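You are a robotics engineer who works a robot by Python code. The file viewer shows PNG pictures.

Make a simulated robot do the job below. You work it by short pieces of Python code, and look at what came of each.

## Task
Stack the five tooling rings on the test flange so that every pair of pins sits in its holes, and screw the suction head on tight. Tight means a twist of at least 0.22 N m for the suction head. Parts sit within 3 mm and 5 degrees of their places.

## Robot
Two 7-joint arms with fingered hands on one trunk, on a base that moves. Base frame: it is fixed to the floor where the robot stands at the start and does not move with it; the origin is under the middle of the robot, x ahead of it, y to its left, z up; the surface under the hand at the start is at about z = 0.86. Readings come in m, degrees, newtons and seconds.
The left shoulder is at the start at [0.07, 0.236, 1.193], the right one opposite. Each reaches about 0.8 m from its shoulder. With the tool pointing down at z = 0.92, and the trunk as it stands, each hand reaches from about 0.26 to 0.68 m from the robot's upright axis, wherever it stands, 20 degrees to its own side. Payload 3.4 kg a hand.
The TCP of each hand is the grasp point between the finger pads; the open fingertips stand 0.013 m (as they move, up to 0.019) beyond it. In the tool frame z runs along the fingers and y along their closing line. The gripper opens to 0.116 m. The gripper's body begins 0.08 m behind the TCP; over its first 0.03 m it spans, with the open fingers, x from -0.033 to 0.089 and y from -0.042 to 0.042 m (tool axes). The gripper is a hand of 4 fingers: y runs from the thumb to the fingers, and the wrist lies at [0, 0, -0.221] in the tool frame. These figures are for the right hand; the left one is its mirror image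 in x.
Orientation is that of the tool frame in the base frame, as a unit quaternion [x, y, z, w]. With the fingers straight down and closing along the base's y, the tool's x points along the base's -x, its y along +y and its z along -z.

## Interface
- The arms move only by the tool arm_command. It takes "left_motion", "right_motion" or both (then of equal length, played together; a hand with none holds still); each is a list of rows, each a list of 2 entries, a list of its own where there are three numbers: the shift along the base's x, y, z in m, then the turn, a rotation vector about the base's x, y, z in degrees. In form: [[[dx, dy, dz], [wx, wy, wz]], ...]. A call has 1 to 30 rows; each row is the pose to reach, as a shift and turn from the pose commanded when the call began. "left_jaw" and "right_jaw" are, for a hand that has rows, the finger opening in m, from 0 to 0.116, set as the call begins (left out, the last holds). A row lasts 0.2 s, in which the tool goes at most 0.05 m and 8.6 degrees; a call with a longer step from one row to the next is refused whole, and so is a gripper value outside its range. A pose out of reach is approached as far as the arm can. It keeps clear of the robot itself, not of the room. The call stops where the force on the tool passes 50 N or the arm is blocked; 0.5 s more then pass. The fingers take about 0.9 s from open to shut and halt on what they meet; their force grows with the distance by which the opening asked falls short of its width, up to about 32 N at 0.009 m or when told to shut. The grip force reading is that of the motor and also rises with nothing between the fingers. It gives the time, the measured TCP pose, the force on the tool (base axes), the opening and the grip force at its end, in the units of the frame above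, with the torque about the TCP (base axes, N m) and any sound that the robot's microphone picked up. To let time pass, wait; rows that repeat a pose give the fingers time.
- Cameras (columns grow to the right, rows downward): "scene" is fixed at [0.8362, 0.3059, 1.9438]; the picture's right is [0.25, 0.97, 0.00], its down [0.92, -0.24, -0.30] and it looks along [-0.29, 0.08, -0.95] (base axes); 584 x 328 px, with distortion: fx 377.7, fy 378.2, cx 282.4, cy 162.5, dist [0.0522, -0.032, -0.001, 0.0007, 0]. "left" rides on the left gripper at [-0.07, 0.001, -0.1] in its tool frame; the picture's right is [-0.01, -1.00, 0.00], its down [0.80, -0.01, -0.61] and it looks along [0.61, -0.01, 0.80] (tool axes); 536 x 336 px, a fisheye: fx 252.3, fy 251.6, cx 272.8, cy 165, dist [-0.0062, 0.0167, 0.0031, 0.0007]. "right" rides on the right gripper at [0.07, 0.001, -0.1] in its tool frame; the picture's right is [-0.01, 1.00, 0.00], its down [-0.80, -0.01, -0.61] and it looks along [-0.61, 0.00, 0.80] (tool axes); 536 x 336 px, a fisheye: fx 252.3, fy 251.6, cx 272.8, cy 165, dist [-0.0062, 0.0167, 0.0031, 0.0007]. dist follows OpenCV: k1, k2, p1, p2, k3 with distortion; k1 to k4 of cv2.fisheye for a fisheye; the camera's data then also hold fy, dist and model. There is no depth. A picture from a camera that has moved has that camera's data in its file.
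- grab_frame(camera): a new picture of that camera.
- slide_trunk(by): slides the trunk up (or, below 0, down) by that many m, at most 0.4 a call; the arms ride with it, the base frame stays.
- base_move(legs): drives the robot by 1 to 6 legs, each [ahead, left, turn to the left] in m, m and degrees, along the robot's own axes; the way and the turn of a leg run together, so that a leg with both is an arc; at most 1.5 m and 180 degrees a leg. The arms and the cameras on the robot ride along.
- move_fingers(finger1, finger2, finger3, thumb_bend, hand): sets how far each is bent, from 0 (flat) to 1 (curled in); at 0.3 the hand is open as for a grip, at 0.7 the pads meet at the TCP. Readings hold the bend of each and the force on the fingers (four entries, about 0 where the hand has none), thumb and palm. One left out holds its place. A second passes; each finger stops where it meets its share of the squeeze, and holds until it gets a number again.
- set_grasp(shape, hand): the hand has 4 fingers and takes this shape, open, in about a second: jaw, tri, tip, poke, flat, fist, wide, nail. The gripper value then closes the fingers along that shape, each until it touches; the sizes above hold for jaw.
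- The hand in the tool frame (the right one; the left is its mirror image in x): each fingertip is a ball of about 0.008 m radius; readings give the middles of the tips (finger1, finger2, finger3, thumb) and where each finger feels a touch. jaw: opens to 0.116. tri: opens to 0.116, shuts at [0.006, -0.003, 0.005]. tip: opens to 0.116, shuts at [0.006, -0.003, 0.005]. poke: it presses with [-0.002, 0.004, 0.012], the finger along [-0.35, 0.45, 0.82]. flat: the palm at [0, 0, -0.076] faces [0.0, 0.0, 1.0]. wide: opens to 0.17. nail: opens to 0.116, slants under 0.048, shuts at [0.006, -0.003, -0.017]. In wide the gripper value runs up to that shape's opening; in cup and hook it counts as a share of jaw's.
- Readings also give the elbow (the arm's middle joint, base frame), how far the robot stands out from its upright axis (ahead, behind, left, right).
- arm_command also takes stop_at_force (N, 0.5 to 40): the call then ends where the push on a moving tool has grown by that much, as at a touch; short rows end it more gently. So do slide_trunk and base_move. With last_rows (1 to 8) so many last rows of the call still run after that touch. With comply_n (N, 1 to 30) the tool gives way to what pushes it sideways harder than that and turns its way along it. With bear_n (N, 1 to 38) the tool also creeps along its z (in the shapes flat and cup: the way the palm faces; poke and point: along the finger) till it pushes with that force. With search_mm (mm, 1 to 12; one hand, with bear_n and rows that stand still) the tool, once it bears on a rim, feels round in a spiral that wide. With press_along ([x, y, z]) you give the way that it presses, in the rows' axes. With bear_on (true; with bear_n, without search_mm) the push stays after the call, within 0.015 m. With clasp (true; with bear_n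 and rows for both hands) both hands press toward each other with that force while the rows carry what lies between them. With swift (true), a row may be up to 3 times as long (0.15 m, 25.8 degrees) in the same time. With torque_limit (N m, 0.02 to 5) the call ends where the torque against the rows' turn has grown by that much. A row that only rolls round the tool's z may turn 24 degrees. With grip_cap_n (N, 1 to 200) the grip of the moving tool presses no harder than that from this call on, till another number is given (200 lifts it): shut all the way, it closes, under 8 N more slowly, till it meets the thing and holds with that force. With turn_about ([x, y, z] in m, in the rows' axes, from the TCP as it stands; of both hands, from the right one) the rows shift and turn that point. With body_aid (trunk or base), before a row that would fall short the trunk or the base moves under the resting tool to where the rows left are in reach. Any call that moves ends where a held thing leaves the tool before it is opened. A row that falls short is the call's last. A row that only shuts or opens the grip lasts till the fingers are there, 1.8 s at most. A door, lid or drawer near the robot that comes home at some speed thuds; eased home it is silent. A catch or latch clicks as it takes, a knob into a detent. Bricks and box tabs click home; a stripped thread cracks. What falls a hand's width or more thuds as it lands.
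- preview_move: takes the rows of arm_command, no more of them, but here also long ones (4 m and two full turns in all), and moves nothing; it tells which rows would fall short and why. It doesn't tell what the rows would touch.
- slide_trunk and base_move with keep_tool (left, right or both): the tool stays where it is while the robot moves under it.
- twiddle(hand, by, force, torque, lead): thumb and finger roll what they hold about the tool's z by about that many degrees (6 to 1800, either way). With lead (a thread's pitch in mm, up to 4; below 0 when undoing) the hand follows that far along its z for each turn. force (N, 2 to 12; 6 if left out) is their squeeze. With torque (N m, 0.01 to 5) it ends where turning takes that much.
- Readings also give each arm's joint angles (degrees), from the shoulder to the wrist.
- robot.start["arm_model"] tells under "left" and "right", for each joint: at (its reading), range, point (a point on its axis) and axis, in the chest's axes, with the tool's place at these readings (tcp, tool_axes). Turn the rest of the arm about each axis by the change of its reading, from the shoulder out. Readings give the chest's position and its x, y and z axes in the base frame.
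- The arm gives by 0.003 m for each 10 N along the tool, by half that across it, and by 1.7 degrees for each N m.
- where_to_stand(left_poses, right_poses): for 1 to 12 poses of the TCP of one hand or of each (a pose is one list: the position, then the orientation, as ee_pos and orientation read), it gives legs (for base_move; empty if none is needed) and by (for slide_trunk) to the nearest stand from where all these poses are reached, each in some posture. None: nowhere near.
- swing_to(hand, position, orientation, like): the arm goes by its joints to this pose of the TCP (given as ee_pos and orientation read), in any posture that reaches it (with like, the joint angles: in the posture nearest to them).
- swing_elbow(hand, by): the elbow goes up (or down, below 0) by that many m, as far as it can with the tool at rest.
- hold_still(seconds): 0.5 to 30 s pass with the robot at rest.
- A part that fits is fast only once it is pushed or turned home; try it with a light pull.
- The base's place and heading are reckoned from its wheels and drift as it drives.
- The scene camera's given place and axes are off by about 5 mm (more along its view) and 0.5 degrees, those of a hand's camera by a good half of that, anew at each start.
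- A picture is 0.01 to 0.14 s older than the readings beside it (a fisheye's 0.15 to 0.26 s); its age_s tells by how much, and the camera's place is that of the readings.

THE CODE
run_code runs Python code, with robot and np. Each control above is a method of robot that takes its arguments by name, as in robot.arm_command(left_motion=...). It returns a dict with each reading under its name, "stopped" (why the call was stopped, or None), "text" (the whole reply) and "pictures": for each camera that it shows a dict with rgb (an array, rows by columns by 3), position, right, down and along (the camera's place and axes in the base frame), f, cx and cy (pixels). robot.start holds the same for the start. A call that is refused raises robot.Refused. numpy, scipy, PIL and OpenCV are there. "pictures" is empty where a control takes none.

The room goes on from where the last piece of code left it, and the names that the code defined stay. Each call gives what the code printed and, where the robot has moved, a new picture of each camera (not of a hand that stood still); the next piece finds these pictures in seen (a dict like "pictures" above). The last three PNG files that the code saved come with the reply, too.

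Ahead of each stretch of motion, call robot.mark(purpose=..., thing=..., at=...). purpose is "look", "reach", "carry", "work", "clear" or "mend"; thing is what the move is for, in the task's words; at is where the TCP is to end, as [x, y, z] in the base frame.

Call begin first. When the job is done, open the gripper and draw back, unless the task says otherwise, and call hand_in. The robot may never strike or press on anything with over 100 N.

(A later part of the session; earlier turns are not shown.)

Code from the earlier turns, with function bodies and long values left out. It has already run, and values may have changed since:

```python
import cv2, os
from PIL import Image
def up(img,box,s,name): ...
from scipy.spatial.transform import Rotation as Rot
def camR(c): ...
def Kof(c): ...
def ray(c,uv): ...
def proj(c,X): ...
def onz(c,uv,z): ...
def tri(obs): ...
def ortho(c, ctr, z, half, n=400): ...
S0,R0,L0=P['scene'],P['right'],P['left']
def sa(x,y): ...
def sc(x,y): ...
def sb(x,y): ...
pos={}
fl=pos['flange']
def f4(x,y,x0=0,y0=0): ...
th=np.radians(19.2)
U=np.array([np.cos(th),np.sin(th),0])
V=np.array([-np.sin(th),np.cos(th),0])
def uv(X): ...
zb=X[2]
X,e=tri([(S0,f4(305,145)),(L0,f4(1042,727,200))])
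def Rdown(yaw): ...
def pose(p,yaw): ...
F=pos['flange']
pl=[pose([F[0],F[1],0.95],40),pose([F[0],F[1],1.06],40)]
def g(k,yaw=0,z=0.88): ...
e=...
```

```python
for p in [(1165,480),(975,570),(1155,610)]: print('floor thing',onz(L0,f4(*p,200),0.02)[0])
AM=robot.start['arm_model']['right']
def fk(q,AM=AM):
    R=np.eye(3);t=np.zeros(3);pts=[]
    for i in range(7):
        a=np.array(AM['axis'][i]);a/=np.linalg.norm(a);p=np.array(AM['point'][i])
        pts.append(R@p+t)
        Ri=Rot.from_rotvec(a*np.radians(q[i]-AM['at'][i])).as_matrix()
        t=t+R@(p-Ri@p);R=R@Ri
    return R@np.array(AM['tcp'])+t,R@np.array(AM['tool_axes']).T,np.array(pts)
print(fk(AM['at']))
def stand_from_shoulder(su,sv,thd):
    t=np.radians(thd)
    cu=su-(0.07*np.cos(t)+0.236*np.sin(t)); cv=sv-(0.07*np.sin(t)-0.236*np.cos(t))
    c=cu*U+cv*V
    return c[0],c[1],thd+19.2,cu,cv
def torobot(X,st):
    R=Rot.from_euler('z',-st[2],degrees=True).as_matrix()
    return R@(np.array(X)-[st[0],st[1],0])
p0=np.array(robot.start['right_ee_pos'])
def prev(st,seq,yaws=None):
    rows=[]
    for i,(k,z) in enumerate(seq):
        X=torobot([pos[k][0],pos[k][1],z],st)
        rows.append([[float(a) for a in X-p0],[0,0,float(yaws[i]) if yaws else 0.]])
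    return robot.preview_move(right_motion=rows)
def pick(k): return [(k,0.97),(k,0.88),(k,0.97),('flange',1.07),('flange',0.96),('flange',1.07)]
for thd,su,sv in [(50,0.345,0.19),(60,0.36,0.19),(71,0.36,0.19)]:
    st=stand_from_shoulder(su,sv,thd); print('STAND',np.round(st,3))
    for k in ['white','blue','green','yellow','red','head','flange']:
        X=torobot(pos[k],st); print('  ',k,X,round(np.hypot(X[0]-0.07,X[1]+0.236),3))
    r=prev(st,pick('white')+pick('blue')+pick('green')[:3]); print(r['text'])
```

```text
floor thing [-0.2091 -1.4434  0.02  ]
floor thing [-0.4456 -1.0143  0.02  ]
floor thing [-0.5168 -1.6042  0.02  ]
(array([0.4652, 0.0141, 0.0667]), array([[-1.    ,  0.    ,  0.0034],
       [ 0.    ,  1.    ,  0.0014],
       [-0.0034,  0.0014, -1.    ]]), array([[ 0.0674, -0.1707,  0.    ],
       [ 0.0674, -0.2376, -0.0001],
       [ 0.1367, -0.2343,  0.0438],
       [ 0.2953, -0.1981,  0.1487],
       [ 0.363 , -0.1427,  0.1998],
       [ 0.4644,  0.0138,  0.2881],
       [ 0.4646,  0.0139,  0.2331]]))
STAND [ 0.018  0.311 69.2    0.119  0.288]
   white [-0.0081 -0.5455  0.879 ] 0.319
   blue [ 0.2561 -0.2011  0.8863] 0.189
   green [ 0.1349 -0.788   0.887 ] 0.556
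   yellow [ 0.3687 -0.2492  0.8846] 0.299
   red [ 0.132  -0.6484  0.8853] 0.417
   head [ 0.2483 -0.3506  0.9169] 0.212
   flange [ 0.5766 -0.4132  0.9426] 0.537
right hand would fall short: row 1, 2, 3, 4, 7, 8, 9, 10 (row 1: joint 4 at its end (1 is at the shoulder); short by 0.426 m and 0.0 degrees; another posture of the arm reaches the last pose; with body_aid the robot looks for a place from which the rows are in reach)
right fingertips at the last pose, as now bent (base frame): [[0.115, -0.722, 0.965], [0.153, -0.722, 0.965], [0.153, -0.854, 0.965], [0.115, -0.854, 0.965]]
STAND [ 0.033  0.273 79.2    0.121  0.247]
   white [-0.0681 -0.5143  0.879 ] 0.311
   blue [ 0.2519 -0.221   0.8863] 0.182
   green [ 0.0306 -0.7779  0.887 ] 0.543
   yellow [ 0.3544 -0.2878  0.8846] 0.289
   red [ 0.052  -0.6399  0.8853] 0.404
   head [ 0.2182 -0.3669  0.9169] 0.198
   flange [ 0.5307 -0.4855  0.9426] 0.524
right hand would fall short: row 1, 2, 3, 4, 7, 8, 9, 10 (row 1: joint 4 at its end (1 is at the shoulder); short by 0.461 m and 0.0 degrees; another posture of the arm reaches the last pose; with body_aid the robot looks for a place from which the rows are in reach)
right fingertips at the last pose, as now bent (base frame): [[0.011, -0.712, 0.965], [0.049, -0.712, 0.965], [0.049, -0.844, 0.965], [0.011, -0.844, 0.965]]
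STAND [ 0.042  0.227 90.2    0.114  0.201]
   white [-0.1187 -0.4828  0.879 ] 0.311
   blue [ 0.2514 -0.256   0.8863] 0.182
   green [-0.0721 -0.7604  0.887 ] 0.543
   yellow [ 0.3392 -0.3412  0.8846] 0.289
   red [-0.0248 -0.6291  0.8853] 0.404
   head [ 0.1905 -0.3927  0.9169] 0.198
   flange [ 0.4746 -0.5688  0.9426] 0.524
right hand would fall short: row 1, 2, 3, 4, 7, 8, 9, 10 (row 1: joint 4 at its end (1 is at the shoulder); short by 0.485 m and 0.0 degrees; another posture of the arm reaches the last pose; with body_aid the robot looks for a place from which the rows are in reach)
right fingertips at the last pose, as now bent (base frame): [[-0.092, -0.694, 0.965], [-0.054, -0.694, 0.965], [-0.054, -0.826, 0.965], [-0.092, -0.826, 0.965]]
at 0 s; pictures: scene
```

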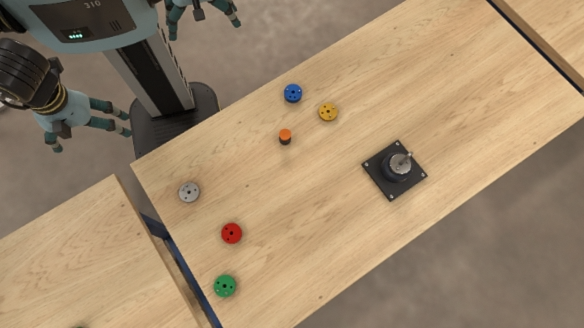

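```python
SH=np.array([0.07,-0.236])
def arc(a,b,n,c=SH,rmid=None):
    a=np.array(a,float);b=np.array(b,float)
    ra,rb=np.hypot(*(a[:2]-c)),np.hypot(*(b[:2]-c))
    aa,ab=np.arctan2(*(a[:2]-c)[::-1]),np.arctan2(*(b[:2]-c)[::-1])
    out=[]
    for s in np.arange(1,n+1)/n:
        r=ra+(rb-ra)*s; an=aa+(ab-aa)*s
        out.append(np.r_[c+r*np.array([np.cos(an),np.sin(an)]),a[2]+(b[2]-a[2])*s])
    return out
def ang(X): return np.degrees(np.arctan2(X[1]-SH[1],X[0]-SH[0]))
def prev2(st,seq,dz):
    pts=[];cur=p0;names=[]
    for k,z in seq:
        X=torobot([pos[k][0],pos[k][1],z-dz],st)
        n=max(1,int(np.ceil(abs(ang(X)-ang(cur))/30)))
        pts+=arc(cur,X,n);names+=[(k,z)]*n;cur=X
    rows=[[[float(a) for a in X-p0],[0,0,float(0.7*(ang(X)-ang(p0)))]] for X in pts]
    r=robot.preview_move(right_motion=rows)
    return r['text'].split('\n')[0],names
for thd,su,sv in [(40,0.325,0.18),(50,0.34,0.18),(60,0.35,0.18),(71,0.35,0.18)]:
    st=stand_from_shoulder(su,sv,thd); print('STAND',np.round(st,3))
    for dz in (0,0.07,0.14):
        t,n=prev2(st,pick('white')+pick('blue')+pick('green')[:3],dz); print('  dz',dz,t)
    print([(i+1,a) for i,a in enumerate(n)])
```

```text
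STAND [ 0.009  0.338 59.2    0.12   0.316]
  dz 0 right hand would fall short: row 5, 6, 7, 8, 13, 14, 15 (row 5: joint 2 at its end (1 is at the shoulder); short by 0.056 m and 6.0 degrees; another posture of the arm reaches the last pose; with body_aid the robot looks for a place from which the rows are in reach)
  dz 0.07 right hand would fall short: row 13, 15, 22 (row 13: joint 4 at its end (1 is at the shoulder); short by 0.024 m and 1.0 degrees; another posture of the arm reaches the last pose; with body_aid the robot looks for a place from which the rows are in reach)
Traceback (most recent call last):
  File "code7", line 25, in <module>
    t,n=prev2(st,pick('white')+pick('blue')+pick('green')[:3],dz); print('  dz',dz,t)
        ~~~~~^^^^^^^^^^^^^^^^^^^^^^^^^^^^^^^^^^^^^^^^^^^^^^^^^^^^
  File "code7", line 20, in prev2
    r=robot.preview_move(right_motion=rows)
Refused: row 23 goes too far
at 0 s; pictures: scene
```

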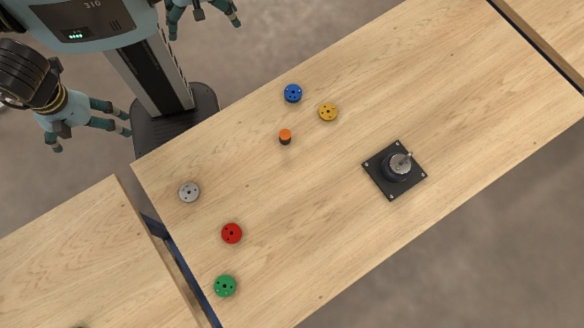

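```python
RG=np.array(AM['range'])
def rotm(a,t):
    K=np.array([[0,-a[2],a[1]],[a[2],0,-a[0]],[-a[1],a[0],0]]); return np.eye(3)+np.sin(t)*K+(1-np.cos(t))*K@K
def mk(AMx):
    ax=np.array(AMx['axis']);ax/=np.linalg.norm(ax,axis=1)[:,None];pt=np.array(AMx['point']);at=np.array(AMx['at']);tcp=np.array(AMx['tcp']);ta=np.array(AMx['tool_axes']).T
    def f(q):
        R=np.eye(3);t=np.zeros(3);pts=[];axs=[]
        for i in range(7):
            pts.append(R@pt[i]+t);axs.append(R@ax[i])
            Ri=rotm(ax[i],np.radians(q[i]-at[i]));t=t+R@(pt[i]-Ri@pt[i]);R=R@Ri
        return R@tcp+t,R@ta,np.array(pts),np.array(axs)
    return f
fk=mk(AM)
print(fk(np.zeros(7)))
def ik(p,Rt,q0,fix=None,it=60):
    q=np.array(q0,float)
    for i in range(it):
        t,R,pts,axs=fk(q)
        e=np.r_[p-t,0.3*Rot.from_matrix(Rt@R.T).as_rotvec()]
        if np.linalg.norm(e)<1e-4: break
        J=np.vstack([np.cross(axs,t-pts).T,0.3*axs.T])
        if fix is not None: J[:,fix]=0
        dq=np.degrees(J.T@np.linalg.solve(J@J.T+1e-4*np.eye(6),e))
        q+=dq*min(1,20/np.abs(dq).max())
        q=np.clip(q,RG[:,0],RG[:,1])
    return q,np.linalg.norm(e)
st=stand_from_shoulder(0.34,0.18,50)
for dz in (0.05,0.1):
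  for k,z in [('white',0.88),('blue',0.88),('blue',0.97),('green',0.88),('head',0.9),('flange',0.96),('flange',1.07)]:
    X=torobot([pos[k][0],pos[k][1],z],st)-[0.0023,0.0015,1.1935+dz]
    print(dz,k,z,X)
    for q3 in (-120,-90,-60,-30,0,30):
        best=None
        for q0 in ([20,30,q3,90,0,-90,0],[60,60,q3,60,90,-90,0],[-20,70,q3,100,0,-90,0],[20,30,q3,90,150,-90,0],[20,30,q3,90,-100,-90,0]):
            q,e=ik(X,Rdown(ang(X)*0.7).as_matrix(),q0,fix=2)
            if e<2e-4: best=q;break
        if best is not None: print('     ',np.round(best),fk(best)[2][3])
```

```text
(array([ 0.0691, -0.2366, -0.7985]), array([[ 0.    ,  1.    ,  0.0021],
       [ 1.    , -0.    ,  0.0014],
       [ 0.0014,  0.0021, -1.    ]]), array([[ 0.0674, -0.1707,  0.    ],
       [ 0.0674, -0.2376, -0.0001],
       [ 0.0676, -0.2375, -0.0822],
       [ 0.0967, -0.2372, -0.2735],
       [ 0.0682, -0.2371, -0.3708],
       [ 0.0687, -0.2368, -0.5771],
       [ 0.0688, -0.2367, -0.6321]]), array([[ 0.    , -1.    , -0.0013],
       [-1.    ,  0.    , -0.0021],
       [ 0.0022,  0.0013, -1.    ],
       [ 0.0001, -1.    , -0.0014],
       [ 0.0021,  0.0014, -1.    ],
       [ 0.    , -1.    , -0.0014],
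       [ 0.0021,  0.0014, -1.    ]]))
0.05 white 0.88 [ 0.0005 -0.5444 -0.3635]
      [  55.  145. -120.  119.   98.  -33.  -58.] [-0.113  -0.4142  0.1091]
      [-25. 127. -90. 119.  74.  26.  -0.] [ 0.1272 -0.4745  0.1262]
0.05 blue 0.88 [ 0.2647 -0.2    -0.3635]
      [  84.   65. -120.  142.   59.  -71.  -15.] [ 0.2013 -0.4761 -0.0293]
      [ 54.  69. -90. 142.  55. -80. -21.] [ 0.17   -0.4817 -0.0743]
      [ 25.  65. -60. 142.  51. -89. -28.] [ 0.1373 -0.4759 -0.1182]
      [  -5.   49.  -30.  142.   39. -103.  -42.] [ 0.0773 -0.4355 -0.1908]
0.05 blue 0.97 [ 0.2647 -0.2    -0.2735]
0.05 green 0.88 [ 0.1435 -0.7869 -0.3635]
      [  57.   89. -120.   30.  149.  -63. -107.] [ 0.0831 -0.5108 -0.0276]
      [  28.   89.  -90.   30.  148.  -63. -107.] [ 0.0823 -0.5108 -0.028 ]
      [  -1.   89.  -60.   30.  147.  -64. -106.] [ 0.0815 -0.5108 -0.0283]
      [ -29.   89.  -30.   30.  145.  -64. -106.] [ 0.0801 -0.5108 -0.0291]
      [ -46.   85.    0.   30.  131.  -66. -103.] [ 0.0719 -0.5102 -0.0362]
      [ -29.   73.   30.   30.   82.  -77. -100.] [ 0.0571 -0.5032 -0.0706]
0.05 head 0.9 [ 0.2569 -0.3495 -0.3435]
      [  90.  105. -120.  140.   66.  -72.  -29.] [ 0.0195 -0.508  -0.0149]
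      [ 57. 103. -90. 140.  69. -65. -26.] [ 0.0391 -0.5106  0.0178]
      [ 24. 105. -60. 140.  71. -57. -23.] [ 0.0608 -0.5081  0.0492]
      [-13. 120. -30. 140.  75. -40. -16.] [ 0.1197 -0.4813  0.1161]
      [-53.  60.  30. 140.  58. -88. -38.] [-0.017  -0.481  -0.0965]
0.05 flange 0.96 [ 0.5852 -0.4121 -0.2835]
      [  96.   41. -120.   48.  111.  -74.  -74.] [ 0.2892 -0.3999  0.0099]
      [ 83.  44. -90.  49.  89. -83. -72.] [ 0.2825 -0.4071 -0.0259]
      [ 70.  41. -60.  48.  68. -92. -74.] [ 0.2805 -0.3999 -0.0623]
      [  60.   33.  -30.   49.   43. -100.  -80.] [ 0.2844 -0.3762 -0.0967]
      [  56.   21.    0.   48.   12. -106.  -91.] [ 0.2961 -0.3337 -0.1189]
      [  60.    7.   30.   48.  -23. -105. -104.] [ 0.3138 -0.2831 -0.1135]
0.05 flange 1.07 [ 0.5852 -0.4121 -0.1735]
      [ 109.   42. -120.   49.  112.  -86.  -74.] [ 0.2806 -0.4018  0.0566]
      [ 95.  45. -90.  49.  90. -95. -72.] [ 0.2816 -0.4089  0.0197]
      [  82.   42.  -60.   49.   69. -104.  -74.] [ 0.2874 -0.4017 -0.0168]
      [  72.   34.  -30.   49.   43. -113.  -80.] [ 0.2986 -0.3777 -0.0504]
      [-61. 146.  30.  49. 137. -78. -80.] [ 0.2853 -0.378   0.0918]
0.1 white 0.88 [ 0.0005 -0.5444 -0.4135]
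      [  33.  124. -120.  113.  -50.    9.  105.] [-0.0171 -0.4774  0.1047]
      [-19. 117. -90. 113.  79.  20.  -6.] [ 0.0996 -0.4948  0.0919]
0.1 blue 0.88 [ 0.2647 -0.2    -0.4135]
      [  74.   62. -120.  134.   52.  -66.  -14.] [ 0.2099 -0.4665 -0.0545]
      [ 46.  65. -90. 134.  48. -76. -23.] [ 0.1683 -0.4737 -0.0986]
      [ 17.  62. -60. 134.  43. -84. -31.] [ 0.1253 -0.4664 -0.1413]
      [-11.  45. -30. 134.  30. -97. -49.] [ 0.0531 -0.4191 -0.2063]
0.1 blue 0.97 [ 0.2647 -0.2    -0.3235]
0.1 green 0.88 [ 0.1435 -0.7869 -0.4135]
0.1 head 0.9 [ 0.2569 -0.3495 -0.3935]
      [  79.   97. -120.  134.   60.  -61.  -24.] [ 0.0542 -0.512  -0.0125]
      [ 48.  96. -90. 134.  61. -58. -22.] [ 0.066  -0.5126  0.0008]
      [ 16.  97. -60. 134.  62. -55. -20.] [ 0.0782 -0.5121  0.0139]
      [-17. 104. -30. 134.  63. -48. -15.] [ 0.1059 -0.5068  0.0409]
      [ -17.  -13.   30.  134.   -2. -113. -101.] [ 0.0134 -0.1918 -0.2658]
0.1 flange 0.96 [ 0.5852 -0.4121 -0.3335]
      [  89.   39. -120.   43.  113.  -70.  -76.] [ 0.2967 -0.3886 -0.0164]
      [ 78.  41. -90.  43.  89. -78. -74.] [ 0.2876 -0.3953 -0.0478]
      [ 66.  39. -60.  43.  67. -86. -76.] [ 0.2829 -0.3886 -0.0802]
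      [ 57.  31. -30.  43.  42. -94. -82.] [ 0.2837 -0.3671 -0.1101]
      [ 54.  20.   0.  43.  12. -98. -91.] [ 0.292  -0.3303 -0.129 ]
      [  57.    8.   30.   43.  -21.  -97. -103.] [ 0.3071 -0.2877 -0.1252]
0.1 flange 1.07 [ 0.5852 -0.4121 -0.2235]
      [ 103.   43. -120.   51.  111.  -81.  -73.] [ 0.2828 -0.4046  0.0367]
      [ 90.  45. -90.  51.  90. -90. -71.] [ 0.2803 -0.4117 -0.001 ]
      [ 76.  43. -60.  51.  69. -99. -73.] [ 0.2826 -0.4044 -0.0387]
      [  65.   34.  -30.   51.   44. -108.  -79.] [ 0.2906 -0.3801 -0.0743]
      [  61.   21.    0.   51.   11. -113.  -91.] [ 0.3057 -0.3352 -0.0966]
      [  65.    6.   30.   51.  -27. -111. -106.] [ 0.3239 -0.2813 -0.0891]
at 0 s; pictures: none, as the robot has not moved
```

```python
res=set()
for uu in (0.72,0.76,0.80,0.84,0.88,0.92):
    for vv in (0.15,0.3,0.45):
        X=uu*U+vv*V+[0,0,0.96]
        r=robot.where_to_stand(right_poses=[pose(X,20)])
        L=r.get('legs')
        if L is None: print(uu,vv,None); continue
        c=np.zeros(3);h=0
        for l in L:
            c[:2]+=l[:2];h+=l[2]
        print(uu,vv,L,r['by'],'u,v',uv(c+[0.003,-0.002,0])[:2],'theta',h-19.2)
```

```text
0.72 0.15 [[0.075, 0.15, 0.0], [0.0, 0.0, 60.0]] 0.0 u,v [0.1223 0.1141] theta 40.8
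0.72 0.3 [[0.0, 0.3, 0.0], [0.0, 0.0, 60.0]] 0.0 u,v [0.1008 0.2804] theta 40.8
0.72 0.45 [[-0.075, 0.45, 0.0], [0.0, 0.0, 60.0]] 0.0 u,v [0.0793 0.4468] theta 40.8
0.76 0.15 [[0.075, 0.15, 0.0], [0.0, 0.0, 60.0]] 0.0 u,v [0.1223 0.1141] theta 40.8
0.76 0.3 [[0.075, 0.15, 0.0], [0.0, 0.0, 90.0]] 0.0 u,v [0.1223 0.1141] theta 70.8
0.76 0.45 [[0.0, 0.3, 0.0], [0.0, 0.0, 90.0]] 0.0 u,v [0.1008 0.2804] theta 70.8
0.8 0.15 [[0.075, 0.15, 0.0], [0.0, 0.0, 90.0]] 0.0 u,v [0.1223 0.1141] theta 70.8
0.8 0.3 [[0.075, 0.15, 0.0], [0.0, 0.0, 90.0]] 0.0 u,v [0.1223 0.1141] theta 70.8
0.8 0.45 [[-0.075, 0.525, 0.0], [0.0, 0.0, 90.0]] 0.0 u,v [0.104  0.5176] theta 70.8
0.84 0.15 [[0.075, 0.15, 0.0], [0.0, 0.0, 90.0]] 0.0 u,v [0.1223 0.1141] theta 70.8
0.84 0.3 [[0.0, 0.3, 0.0], [0.0, 0.0, 90.0]] 0.0 u,v [0.1008 0.2804] theta 70.8
0.84 0.45 [[0.975, 0.975, 0.0]] 0.0 u,v [1.2436 0.5972] theta -19.2
0.88 0.15 [[1.125, 0.525, 0.0]] 0.0 u,v [1.2373 0.1229] theta -19.2
0.88 0.3 [[1.05, 0.75, 0.0]] 0.0 u,v [1.2404 0.3601] theta -19.2
0.88 0.45 [[1.05, 0.825, 0.0]] 0.0 u,v [1.2651 0.4309] theta -19.2
0.92 0.15 [[1.125, 0.525, 0.0]] 0.0 u,v [1.2373 0.1229] theta -19.2
0.92 0.3 [[1.05, 0.75, 0.0]] 0.0 u,v [1.2404 0.3601] theta -19.2
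0.92 0.45 [[1.05, 0.75, 0.0]] 0.0 u,v [1.2404 0.3601] theta -19.2
at 0 s; pictures: scene
```

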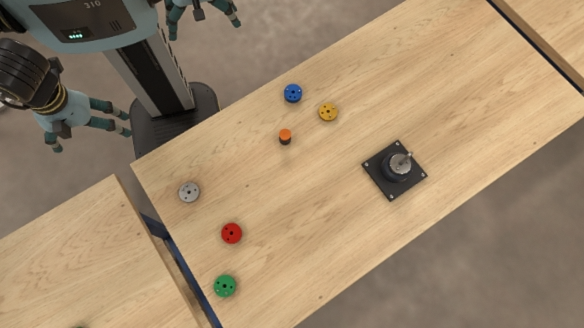

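```python
def stand(cu,sv,thd):
    t=np.radians(thd); return stand_from_shoulder(cu+0.07*np.cos(t)+0.236*np.sin(t),sv,thd)
def pick2(k,zl=0.94,zg=0.875): return [(k,zl),(k,zg),(k,zl),('flange',1.06),('flange',0.955),('flange',1.06)]
def prev3(st,seq,dz):
    pts=[];cur=p0;names=[]
    for k,z in seq:
        X=torobot([pos[k][0],pos[k][1],z-dz],st)
        n=max(1,int(np.ceil(abs(ang(X)-ang(cur))/30)))
        pts+=arc(cur,X,n);names+=[k[0]+str(z)]*n;cur=X
    rows=[[[float(a) for a in X-p0],[0,0,float(0.7*(ang(X)-ang(p0)))]] for X in pts]
    try: r=robot.preview_move(right_motion=rows)
    except robot.Refused as e: return str(e)
    t=r['text'].split('\n')[0]
    import re
    m=re.search(r'short: row ([\d, ]+) \((.*?degrees)',t)
    if not m: return 'ok'
    return str([names[int(i)-1] for i in m.group(1).split(',')])+' '+m.group(2).replace('(1 is at the shoulder)','')
for thd,sv in [(45,0.16),(52,0.16),(60,0.15),(52,0.14)]:
    st=stand(0.118,sv,thd); print('STAND',thd,sv,np.round(st,3),{k:round(float(np.hypot(*(torobot(pos[k],st)[:2]-SH))),3) for k in ['white','blue','green','head','flange']})
    for dz in (0.06,0.09,0.12):
        print('  dz',dz,'A',prev3(st,pick2('white',0.97)+pick2('blue'),dz))
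        print('        B',prev3(st,[('flange',1.06)]+pick2('green',0.96)+pick2('yellow'),dz))
        print('        C',prev3(st,[('flange',1.06)]+pick2('red',0.96)+pick2('head',0.95,0.89),dz))
```

```text
STAND 45 0.16 [ 0.02   0.301 64.2    0.118  0.277] {'white': 0.302, 'blue': 0.221, 'green': 0.549, 'head': 0.232, 'flange': 0.562}
  dz 0.06 A ['w0.97', 'w0.875', 'f1.06', 'f1.06', 'f0.955', 'f1.06', 'f1.06', 'f0.955', 'f1.06'] row 5: joint 2 at its end ; short by 0.089 m and 10.0 degrees
        B ok
        C ok
  dz 0.09 A ok
        B ok
        C ok
  dz 0.12 A ok
        B ['g0.875'] row 6: joint 5 at its end ; short by 0.025 m and 0.0 degrees
        C ok
STAND 52 0.16 [ 0.029  0.275 71.2    0.118  0.25 ] {'white': 0.294, 'blue': 0.215, 'green': 0.538, 'head': 0.221, 'flange': 0.551}
  dz 0.06 A ['w0.97', 'w0.875', 'w0.97', 'f1.06'] row 5: joint 2 at its end ; short by 0.142 m and 16.0 degrees
        B ok
        C ok
  dz 0.09 A ['w0.97', 'f0.955', 'f1.06', 'b0.875', 'f0.955', 'f1.06'] row 5: joint 2 at its end ; short by 0.134 m and 15.0 degrees
        B ok
        C ok
  dz 0.12 A ok
        B ['f1.06', 'f1.06', 'f1.06', 'f0.955', 'f1.06', 'y0.94', 'y0.875', 'y0.94', 'f1.06', 'f0.955', 'f1.06'] row 8: joint 1, 3 at its end ; short by 0.062 m and 5.0 degrees
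        C ok
STAND 60 0.15 [ 0.043  0.235 79.2    0.118  0.207] {'white': 0.28, 'blue': 0.22, 'green': 0.524, 'head': 0.216, 'flange': 0.548}
  dz 0.06 A ['w0.97', 'w0.97', 'w0.875', 'w0.97', 'f1.06'] row 4: joint 2 at its end ; short by 0.019 m and 2.0 degrees
        B ok
        C ['h0.95', 'h0.95'] row 13: joint 4 at its end ; short by 0.006 m and 0.0 degrees
  dz 0.09 A ['w0.97', 'w0.97', 'w0.875', 'w0.97', 'f1.06'] row 4: joint 2 at its end ; short by 0.021 m and 2.0 degrees
        B ok
        C ok
  dz 0.12 A ['w0.97', 'w0.97'] row 4: joint 2 at its end ; short by 0.008 m and 1.0 degrees
        B ok
        C ok
STAND 52 0.14 [ 0.036  0.256 71.2    0.118  0.23 ] {'white': 0.279, 'blue': 0.233, 'green': 0.528, 'head': 0.23, 'flange': 0.562}
  dz 0.06 A ['w0.97', 'w0.875', 'w0.97', 'f1.06'] row 5: joint 2 at its end ; short by 0.133 m and 16.0 degrees
        B ok
        C ok
  dz 0.09 A ['w0.97', 'w0.875', 'f1.06', 'f0.955', 'f1.06', 'b0.875', 'f1.06', 'f0.955', 'f1.06'] row 5: joint 2 at its end ; short by 0.128 m and 15.0 degrees
        B ok
        C ok
  dz 0.12 A ok
        B ok
        C ok
at 0 s; pictures: scene
```

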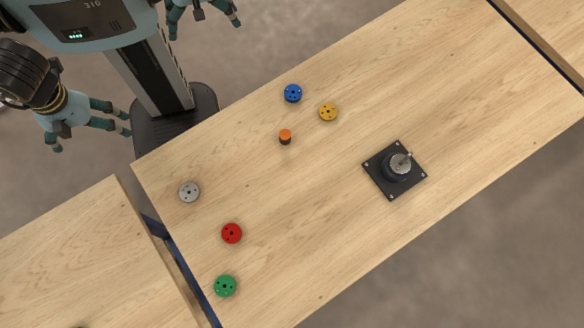

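```python
r=robot.grab_frame(camera='right')
print(r['text']); print(r.keys())
c=r['pictures']['right']; print({a:b for a,b in c.items() if a!='rgb'})
r=robot.grab_frame(camera='right')
c=r['pictures']['right']; print({a:b for a,b in c.items() if a!='rgb'})
print(np.abs(c['rgb'].astype(float)-R0['rgb']).mean(), (c['rgb'].astype(float)-R0['rgb']).std())
print(robot.start['right_ee_pos'],robot.start['right_orientation'])
```

```text
taken
dict_keys(['stopped', 'text', 'taken', 'pictures'])
{'position': array([0.4016, 0.0193, 1.3593]), 'right': array([ 0.0099,  1.    , -0.0005]), 'down': array([ 0.7947, -0.0076,  0.607 ]), 'along': array([ 0.607 , -0.0064, -0.7947]), 'f': 252.3, 'cx': 272.8, 'cy': 165.0, 'fy': 251.6, 'dist': array([-0.0062,  0.0167,  0.0031,  0.0007]), 'model': 'fisheye', 'age_s': 0.179}
{'position': array([0.4016, 0.0193, 1.3593]), 'right': array([ 0.0099,  1.    , -0.0005]), 'down': array([ 0.7947, -0.0076,  0.607 ]), 'along': array([ 0.607 , -0.0064, -0.7947]), 'f': 252.3, 'cx': 272.8, 'cy': 165.0, 'fy': 251.6, 'dist': array([-0.0062,  0.0167,  0.0031,  0.0007]), 'model': 'fisheye', 'age_s': 0.179}
8.969808694622127 4.050595047840351
[0.4701, 0.0159, 1.2583] [0.0, 1.0, -0.001, 0.0]
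at 0 s; pictures: none, as the robot has not moved
```

```python
LOG=[]   # (tag, camera picture, readings)
last=robot.start
def keep(r):
    global last
    if 'right_ee_pos' in r: last=r
    return r
def cur():
    return np.array(last['right_ee_pos'],float),Rot.from_quat(last['right_orientation'])
def yaw_of(R):
    x=R.as_matrix()[:,0]; return np.degrees(np.arctan2(-x[1],-x[0]))
def tilt_of(R):
    return np.degrees(R.as_matrix()[:2,2])
def show(r=None):
    r=r or last; p,R=np.array(r['right_ee_pos']),Rot.from_quat(r['right_orientation'])
    print('t',r['t'],'stop',r['stopped'],'p',p,'yaw %.2f'%yaw_of(R),'tilt',tilt_of(R).round(2),'F',r['right_force'],'T',r['right_wrist_torque'],'w',r['right_width'],'gf',r['right_grip_force'])
    print('   q',r['right_joint angles'],'elbow',r['right_elbow'],'base',r['robot x, y, heading'],'chest',r['chest position'])
def snap(tag,n=1):
    cs=[robot.grab_frame(camera='right')['pictures']['right'] for i in range(n)]
    c=dict(cs[-1]); c['tag']=tag; c['read']={k:v for k,v in last.items() if k not in('pictures','text','arm_model')}
    LOG.append(c); return c
def leg_to(x,y,h):
    x0,y0,h0=last['robot x, y, heading']; ph=np.radians(h-h0)
    d=Rot.from_euler('z',-(h0+(h-h0)/2),degrees=True).apply([x-x0,y-y0,0])
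    s=1 if abs(ph)<1e-6 else (ph/2)/np.sin(ph/2)
    return [float(d[0]*s),float(d[1]*s),float(h-h0)]
R0=dict(R0); R0['tag']='start'; R0['read']={k:v for k,v in robot.start.items() if k not in('pictures','text','arm_model')}; LOG.append(R0)
ST=stand(0.118,0.165,55); print(ST)
lg=leg_to(0.010,0.135,37); print(lg)
robot.mark(purpose='reach',thing='white tooling ring',at=[0.525,0.11,0.885])
r=keep(robot.base_move(legs=[lg])); print(r['text'])
c=snap('leg1')
```

```text
(np.float64(0.031514122406398615), np.float64(0.268311816797788), 74.2, np.float64(0.118), np.float64(0.24302339587861746))
[0.050958111181794025, 0.12984888300877492, 37.0]
t: 2.3
left_ee_pos: [0.0789, 0.5407, 1.2966]
left_orientation: [-0.319, 0.948, 0.0, -0.001]
left_force: [0.2, -0.5, -0.5]
left_wrist_torque: [0.02, 0.0, 0.02]
left_width: 0.116
left_grip_force: 0.2
left_shape: jaw
left_bend: [0.3, 0.3, 0.3, 0.3]
left_finger forces: [0.1, 0.0, 0.0, 0.1, 0.0, 0.0]
left_fingertips: [[-0.0185, 0.0659, 0.0048], [0.0193, 0.0666, 0.0041], [0.019, -0.0656, 0.0051], [-0.0189, -0.0656, 0.0053]]
left_joint angles: [6.2, 130.9, 37.0, 104.2, -35.0, 111.3, -52.5]
left_elbow: [-0.1982, 0.5222, 1.3897]
right_ee_pos: [0.3708, 0.4339, 1.2597]
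right_orientation: [-0.32, 0.947, 0.0, -0.001]
right_force: [-0.6, 1.0, 0.0]
right_wrist_torque: [0.03, 0.04, -0.03]
right_width: 0.1158
right_grip_force: 0.1
right_shape: jaw
right_bend: [0.3, 0.3, 0.3, 0.3]
right_finger forces: [0.0, 0.0, 0.1, 0.1, 0.0, 0.0]
right_fingertips: [[0.019, 0.066, 0.0042], [-0.0192, 0.0657, 0.0053], [-0.0192, -0.0662, 0.0049], [0.0187, -0.0657, 0.0048]]
right_joint angles: [122.2, -2.4, -82.4, 47.4, 111.5, -115.3, -33.1]
right_elbow: [0.3606, 0.1603, 1.3424]
trunk travel left (down, up): [-0.7, 0.24]
robot x, y, heading: [0.0073, 0.1377, 37.2]
stands out: [0.52, 0.263, 0.509, 0.291]
chest position: [0.0086, 0.138, 1.1936]
chest axes: [[0.7956, 0.6058, -0.0018], [-0.6058, 0.7956, -0.0001], [0.0013, 0.0012, 1.0]]
at 2 s; pictures: scene, right, left
```

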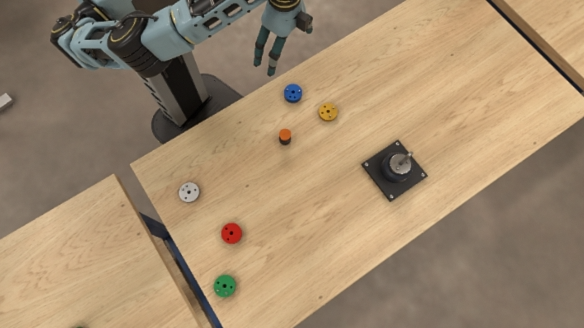

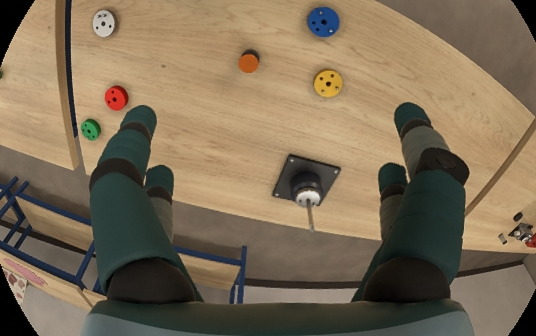

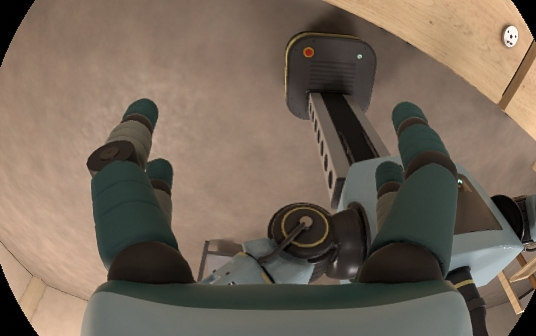

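```python
R1=LOG[-1]
def cam_in_tool(c):
    p=np.array(c['read']['right_ee_pos']);R=Rot.from_quat(c['read']['right_orientation']).as_matrix()
    return R.T@(c['position']-p),R.T@camR(c)
for c in LOG: print(cam_in_tool(c))
cs=[robot.grab_frame(camera='right')['pictures']['right']['rgb'].astype(float) for i in range(4)]
for a in cs[1:]: d=a-cs[0]; print(d.mean(),d[40:100,200:400].std())
up(R1['rgb'],(225,0,365,110),9,'a.png')
up(R1['rgb'],(260,140,360,240),10,'b.png')
Image.fromarray(np.hstack([ortho(R1,pos[k],pos[k][2],0.04,260) for k in ['white','red','green','yellow','blue','flange']])).save('c.png')
```

```text
(array([ 0.0685,  0.0032, -0.101 ]), array([[-0.0099, -0.7947, -0.607 ],
       [ 0.9999, -0.0088, -0.0048],
       [-0.0015, -0.607 ,  0.7947]]))
(array([ 0.0687,  0.001 , -0.1001]), array([[-0.0094, -0.7947, -0.6069],
       [ 1.    , -0.0074, -0.0058],
       [ 0.0001, -0.6069,  0.7948]]))
-5.7424373667377395 1.9820157806596672
-2.610953787609571 1.3194556011224226
2.8917780887230515 1.3726390628688883
at 2 s; pictures: a.png, b.png, c.png
```

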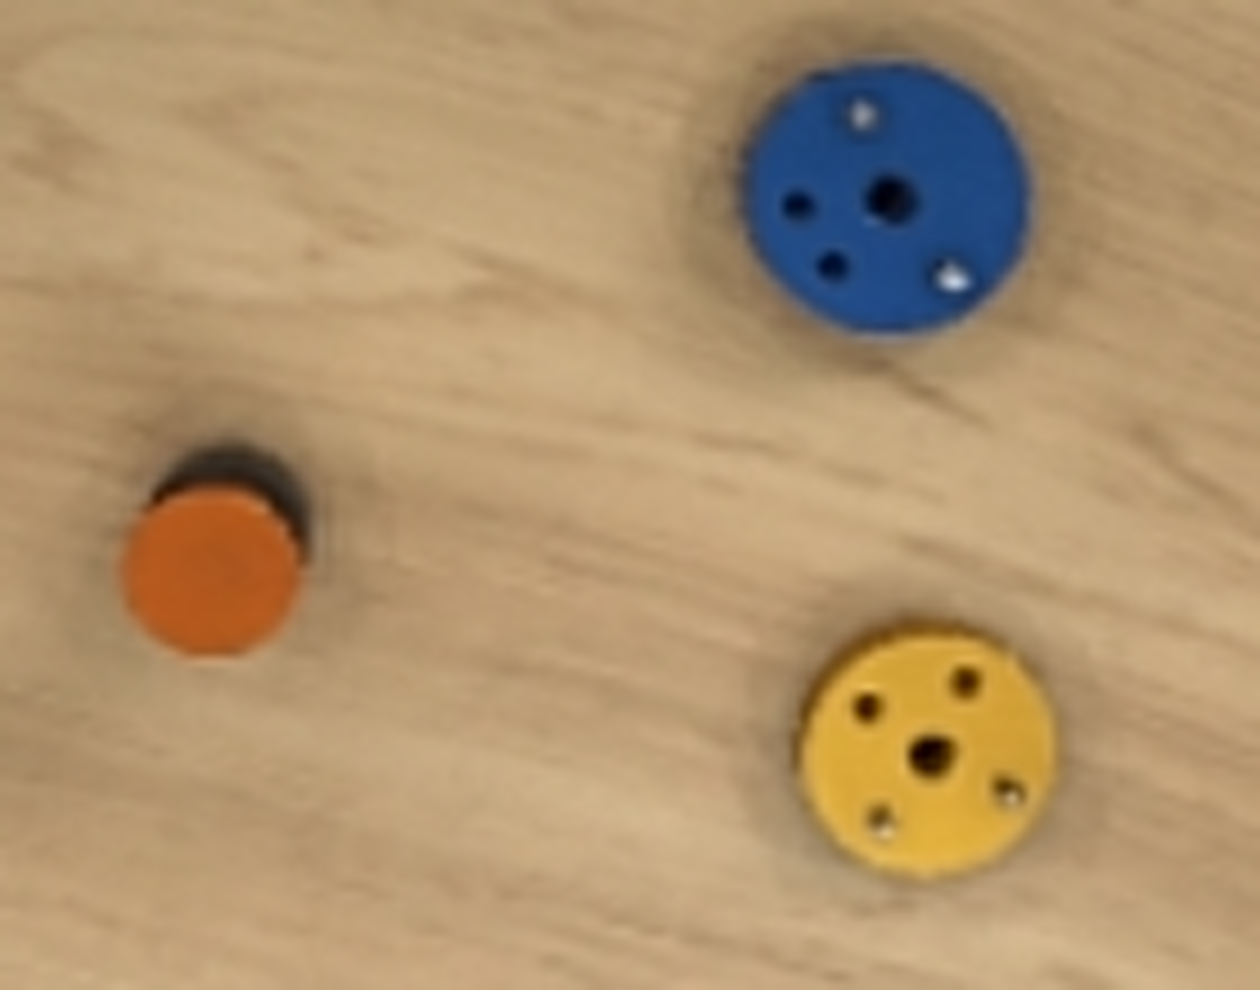

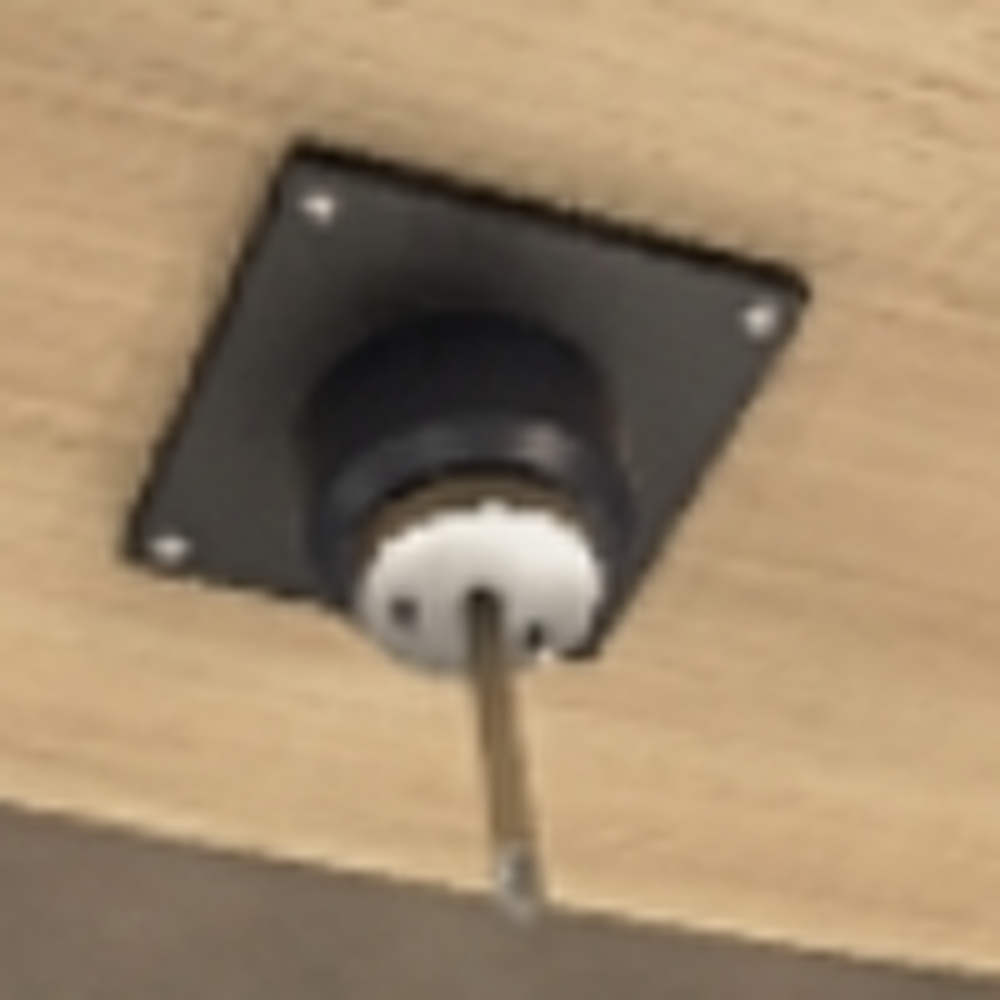

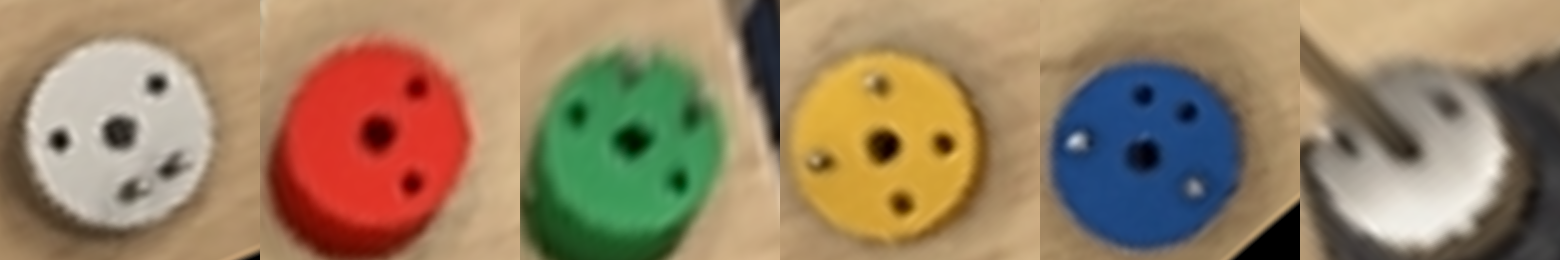

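```python
from scipy.interpolate import CubicSpline, PchipInterpolator
def bez(P,s):
    P=[np.array(p,float) for p in P]
    while len(P)>1: P=[(1-s)*a+s*b for a,b in zip(P[:-1],P[1:])]
    return P[0]
def plan(ctrl,yaw=None,vmax=0.042,wmax=8.0,frm=None,level=True,ease=True,nmin=2):
    """Bezier from the present pose by ctrl points; yaw: signed change in degrees"""
    p,R=frm if frm is not None else cur()
    yaw=0. if yaw is None else yaw
    ss=np.linspace(0,1,200); C=np.array([bez([p]+list(ctrl),s) for s in ss])
    L=np.r_[0,np.cumsum(np.linalg.norm(np.diff(C,axis=0),axis=1))]
    Rl=Rdown(yaw_of(R)) if level else R
    fix=(Rl*R.inv()).as_rotvec()
    for n in range(nmin,200):
        w=np.ones(n)
        if ease and n>=4: w[0]=w[-1]=0.45
        if ease and n>=8: w[1]=w[-2]=0.8
        w/=w.sum()
        if w.max()*L[-1]<=vmax and w.max()*abs(yaw)+np.degrees(np.linalg.norm(fix))*w.max()<=wmax: break
    f=np.cumsum(w); rows=[]
    for s in f:
        X=np.array([np.interp(s*L[-1],L,C[:,i]) for i in range(3)]) if L[-1]>1e-9 else p
        if np.linalg.norm(fix)>0 and abs(yaw)<170:
            rv=np.degrees((Rot.from_euler('z',yaw*s,degrees=True)*Rot.from_rotvec(fix*s)).as_rotvec())
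        else: rv=np.array([0,0,yaw*s])
        rows.append([[float(a) for a in X-p],[float(a) for a in rv]])
    return rows
def pv(rows):
    t=robot.preview_move(right_motion=rows)['text']; print('preview:',t.split('\n')[0]); return 'fall short' not in t
def go(rows,**kw):
    r=keep(robot.arm_command(right_motion=rows,**kw)); show(r); return r
W=np.array([0.525,0.113,0.879])
tgt=np.array([W[0],W[1],0.955])
rows=plan([[0.52,0.2,1.15],tgt+[0,0,0.09],tgt]); print(len(rows))
if pv(rows):
    robot.mark(purpose='reach',thing='white tooling ring',at=[0.525,0.113,0.885])
    r=go(rows,right_jaw=0.07); print(r['right_fingertips'])
    c=snap('white_pre'); print(cam_in_tool(c))
    up(c['rgb'],(190,20,350,180),6,'a.png')
```

```text
14
preview: every row is in reach
t 6.0 stop None p [0.5254 0.1119 0.9536] yaw 37.34 tilt [-0.11 -0.04] F [0.7, 0.0, 0.1] T [-0.03, -0.02, -0.01] w 0.0704 gf 0.1
   q [104.9, 80.1, -109.7, 119.6, 89.7, -84.4, -50.9] elbow [0.4246, -0.1764, 1.2034] base [0.0073, 0.1376, 37.2] chest [0.0088, 0.1379, 1.195]
[[0.0185, 0.0429, 0.0051], [-0.0193, 0.0427, 0.0062], [-0.0189, -0.0432, 0.0054], [0.019, -0.0428, 0.0055]]
(array([ 0.0689,  0.0022, -0.1001]), array([[-0.0087, -0.7952, -0.6063],
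       [ 1.    , -0.0068, -0.0056],
       [ 0.0003, -0.6063,  0.7952]]))
at 6 s; pictures: scene, right, a.png
```

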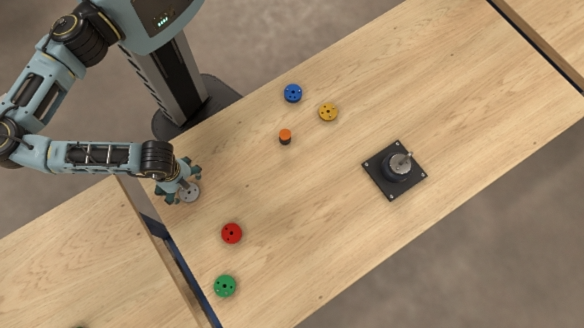

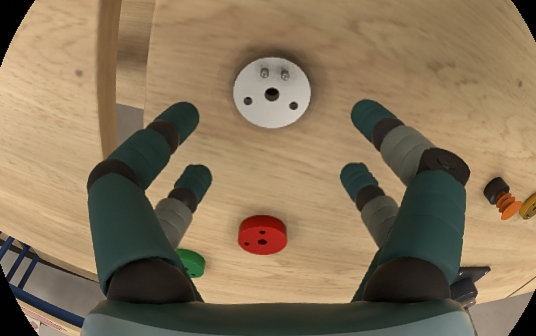

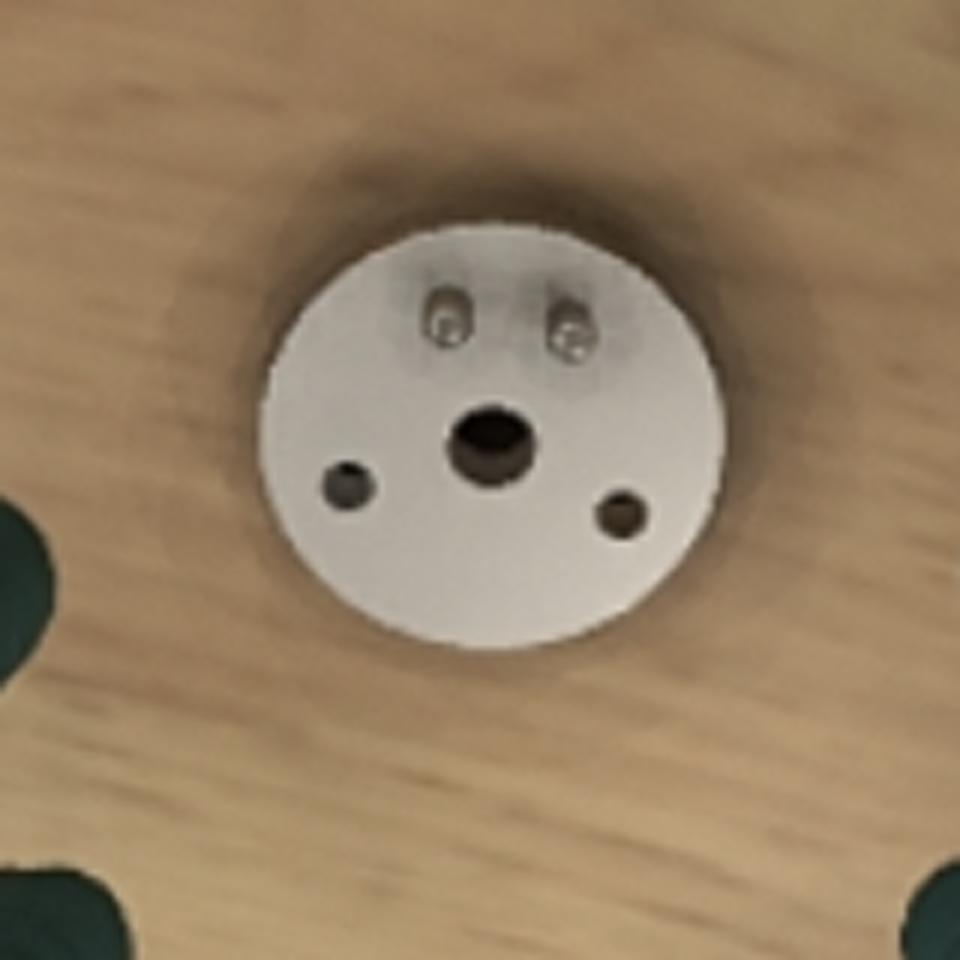

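```python
def gray(c):
    if '_g' not in c: c['_g']=cv2.cvtColor(c['rgb'],cv2.COLOR_RGB2GRAY).astype(np.float32)
    return c['_g']
def woodmask(c):
    if '_m' not in c:
        h=cv2.cvtColor(cv2.GaussianBlur(c['rgb'],(3,3),0),cv2.COLOR_RGB2HSV)
        m=(h[...,0]>=11)&(h[...,0]<=23)&(h[...,1]>50)&(h[...,1]<135)&(h[...,2]>95)
        m=cv2.morphologyEx(m.astype(np.uint8),cv2.MORPH_CLOSE,np.ones((3,3)))
        c['_m']=cv2.erode(m,np.ones((5,5)))
    return c['_m']
# table plane grid in table coordinates
RES=0.001
gu=np.arange(0.365,0.995,RES); gv=np.arange(-0.168,1.0,RES)
def tgrid(z):
    A,B=np.meshgrid(gu,gv,indexing='ij'); return (A[...,None]*U+B[...,None]*V+[0,0,z])
def rect(c,z):
    G=tgrid(z); sh=G.shape[:2]
    Gs=G[::4,::4]; 
    uvp=proj(c,G.reshape(-1,3)).reshape(*sh,2).astype(np.float32) if c['model']=='fisheye' else None
    if uvp is None:
        p=(G.reshape(-1,3)-c['position'])@camR(c); x=p[:,0]/p[:,2];y=p[:,1]/p[:,2];k=c['dist'];r2=x*x+y*y;f=1+k[0]*r2+k[1]*r2**2+k[4]*r2**3
        uvp=np.stack([c['cx']+c['f']*(x*f+2*k[2]*x*y+k[3]*(r2+2*x*x)),c['cy']+c['fy']*(y*f+k[2]*(r2+2*y*y)+2*k[3]*x*y)],1).reshape(*sh,2).astype(np.float32)
    im=cv2.remap(np.log(gray(c)+5),uvp[...,0],uvp[...,1],cv2.INTER_CUBIC)
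    m=cv2.remap(woodmask(c),uvp[...,0],uvp[...,1],cv2.INTER_NEAREST)
    J=np.stack([np.gradient(uvp,axis=0),np.gradient(uvp,axis=1)],-1)
    a=(J**2).sum((-1,-2));d=np.abs(J[...,0,0]*J[...,1,1]-J[...,0,1]*J[...,1,0])
    smin=np.sqrt(np.maximum((a-np.sqrt(np.maximum(a*a-4*d*d,0)))/2,0))
    m=(m>0)&(smin>0.22)
    mf=m.astype(np.float32)
    lo=cv2.GaussianBlur(im*mf,(0,0),7)/(cv2.GaussianBlur(mf,(0,0),7)+1e-6)
    hp=cv2.GaussianBlur((im-lo)*mf,(0,0),1.0)
    return hp,m,G
def match(ca,cb,z,hw=22,sr=12,step=22,thr=0.75,A=None,B=None):
    ia,ma,G=A or rect(ca,z); ib,mb,_=B or rect(cb,z); out=[]
    for i in range(hw+sr,ia.shape[0]-hw-sr,step):
        for j in range(hw+sr,ia.shape[1]-hw-sr,step):
            if ma[i-hw:i+hw+1,j-hw:j+hw+1].mean()<0.99 or mb[i-hw-3:i+hw+4,j-hw-3:j+hw+4].mean()<0.98: continue
            s=cv2.matchTemplate(ib[i-hw-sr:i+hw+sr+1,j-hw-sr:j+hw+sr+1],ia[i-hw:i+hw+1,j-hw:j+hw+1],cv2.TM_CCOEFF_NORMED)
            a,b=np.unravel_index(s.argmax(),s.shape)
            if s[a,b]<thr or min(a,b)<1 or max(a,b)>2*sr-1: continue
            g=np.array([s[a+1,b]-s[a-1,b],s[a,b+1]-s[a,b-1]])/2
            hxy=(s[a+1,b+1]+s[a-1,b-1]-s[a+1,b-1]-s[a-1,b+1])/4
            H=np.array([[s[a+1,b]+s[a-1,b]-2*s[a,b],hxy],[hxy,s[a,b+1]+s[a,b-1]-2*s[a,b]]])
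            if np.linalg.eigvalsh(-H)[0]<0.004: continue
            d=np.array([a-sr,b-sr])-np.linalg.solve(H,g)
            Xa=G[i,j]; Xb=Xa+RES*(d[0]*U+d[1]*V)
            out.append(np.r_[proj(ca,Xa)[0],proj(cb,Xb)[0],d,s[a,b]])
    return np.array(out).reshape(-1,7)
ZT=0.866
RC=[rect(c,ZT) for c in LOG]; RS=rect(S0,ZT)
Image.fromarray(np.clip(np.vstack([r[0] for r in RC]+[RS[0]])*1500+128,0,255).astype(np.uint8)).resize((800,1720)).save('a.png')
for i in range(3):
    for j in range(i):
        m=match(LOG[i],LOG[j],ZT,A=RC[i],B=RC[j]); print(i,j,len(m),np.median(m[:,4:],0) if len(m) else '')
    m=match(LOG[i],S0,ZT,A=RC[i],B=RS); print(i,'S',len(m),np.median(m[:,4:],0) if len(m) else '')
```

```text
0 S 202 [ 0.6342 -7.8698  0.9044]
1 0 168 [-0.1353  0.8668  0.9083]
1 S 295 [ 0.3145 -8.9165  0.9104]
2 0 57 [0.785  1.3023 0.9064]
2 1 32 [0.9665 1.5316 0.9226]
2 S 95 [ 1.9599 -5.7957  0.9001]
at 6 s; pictures: a.png
```

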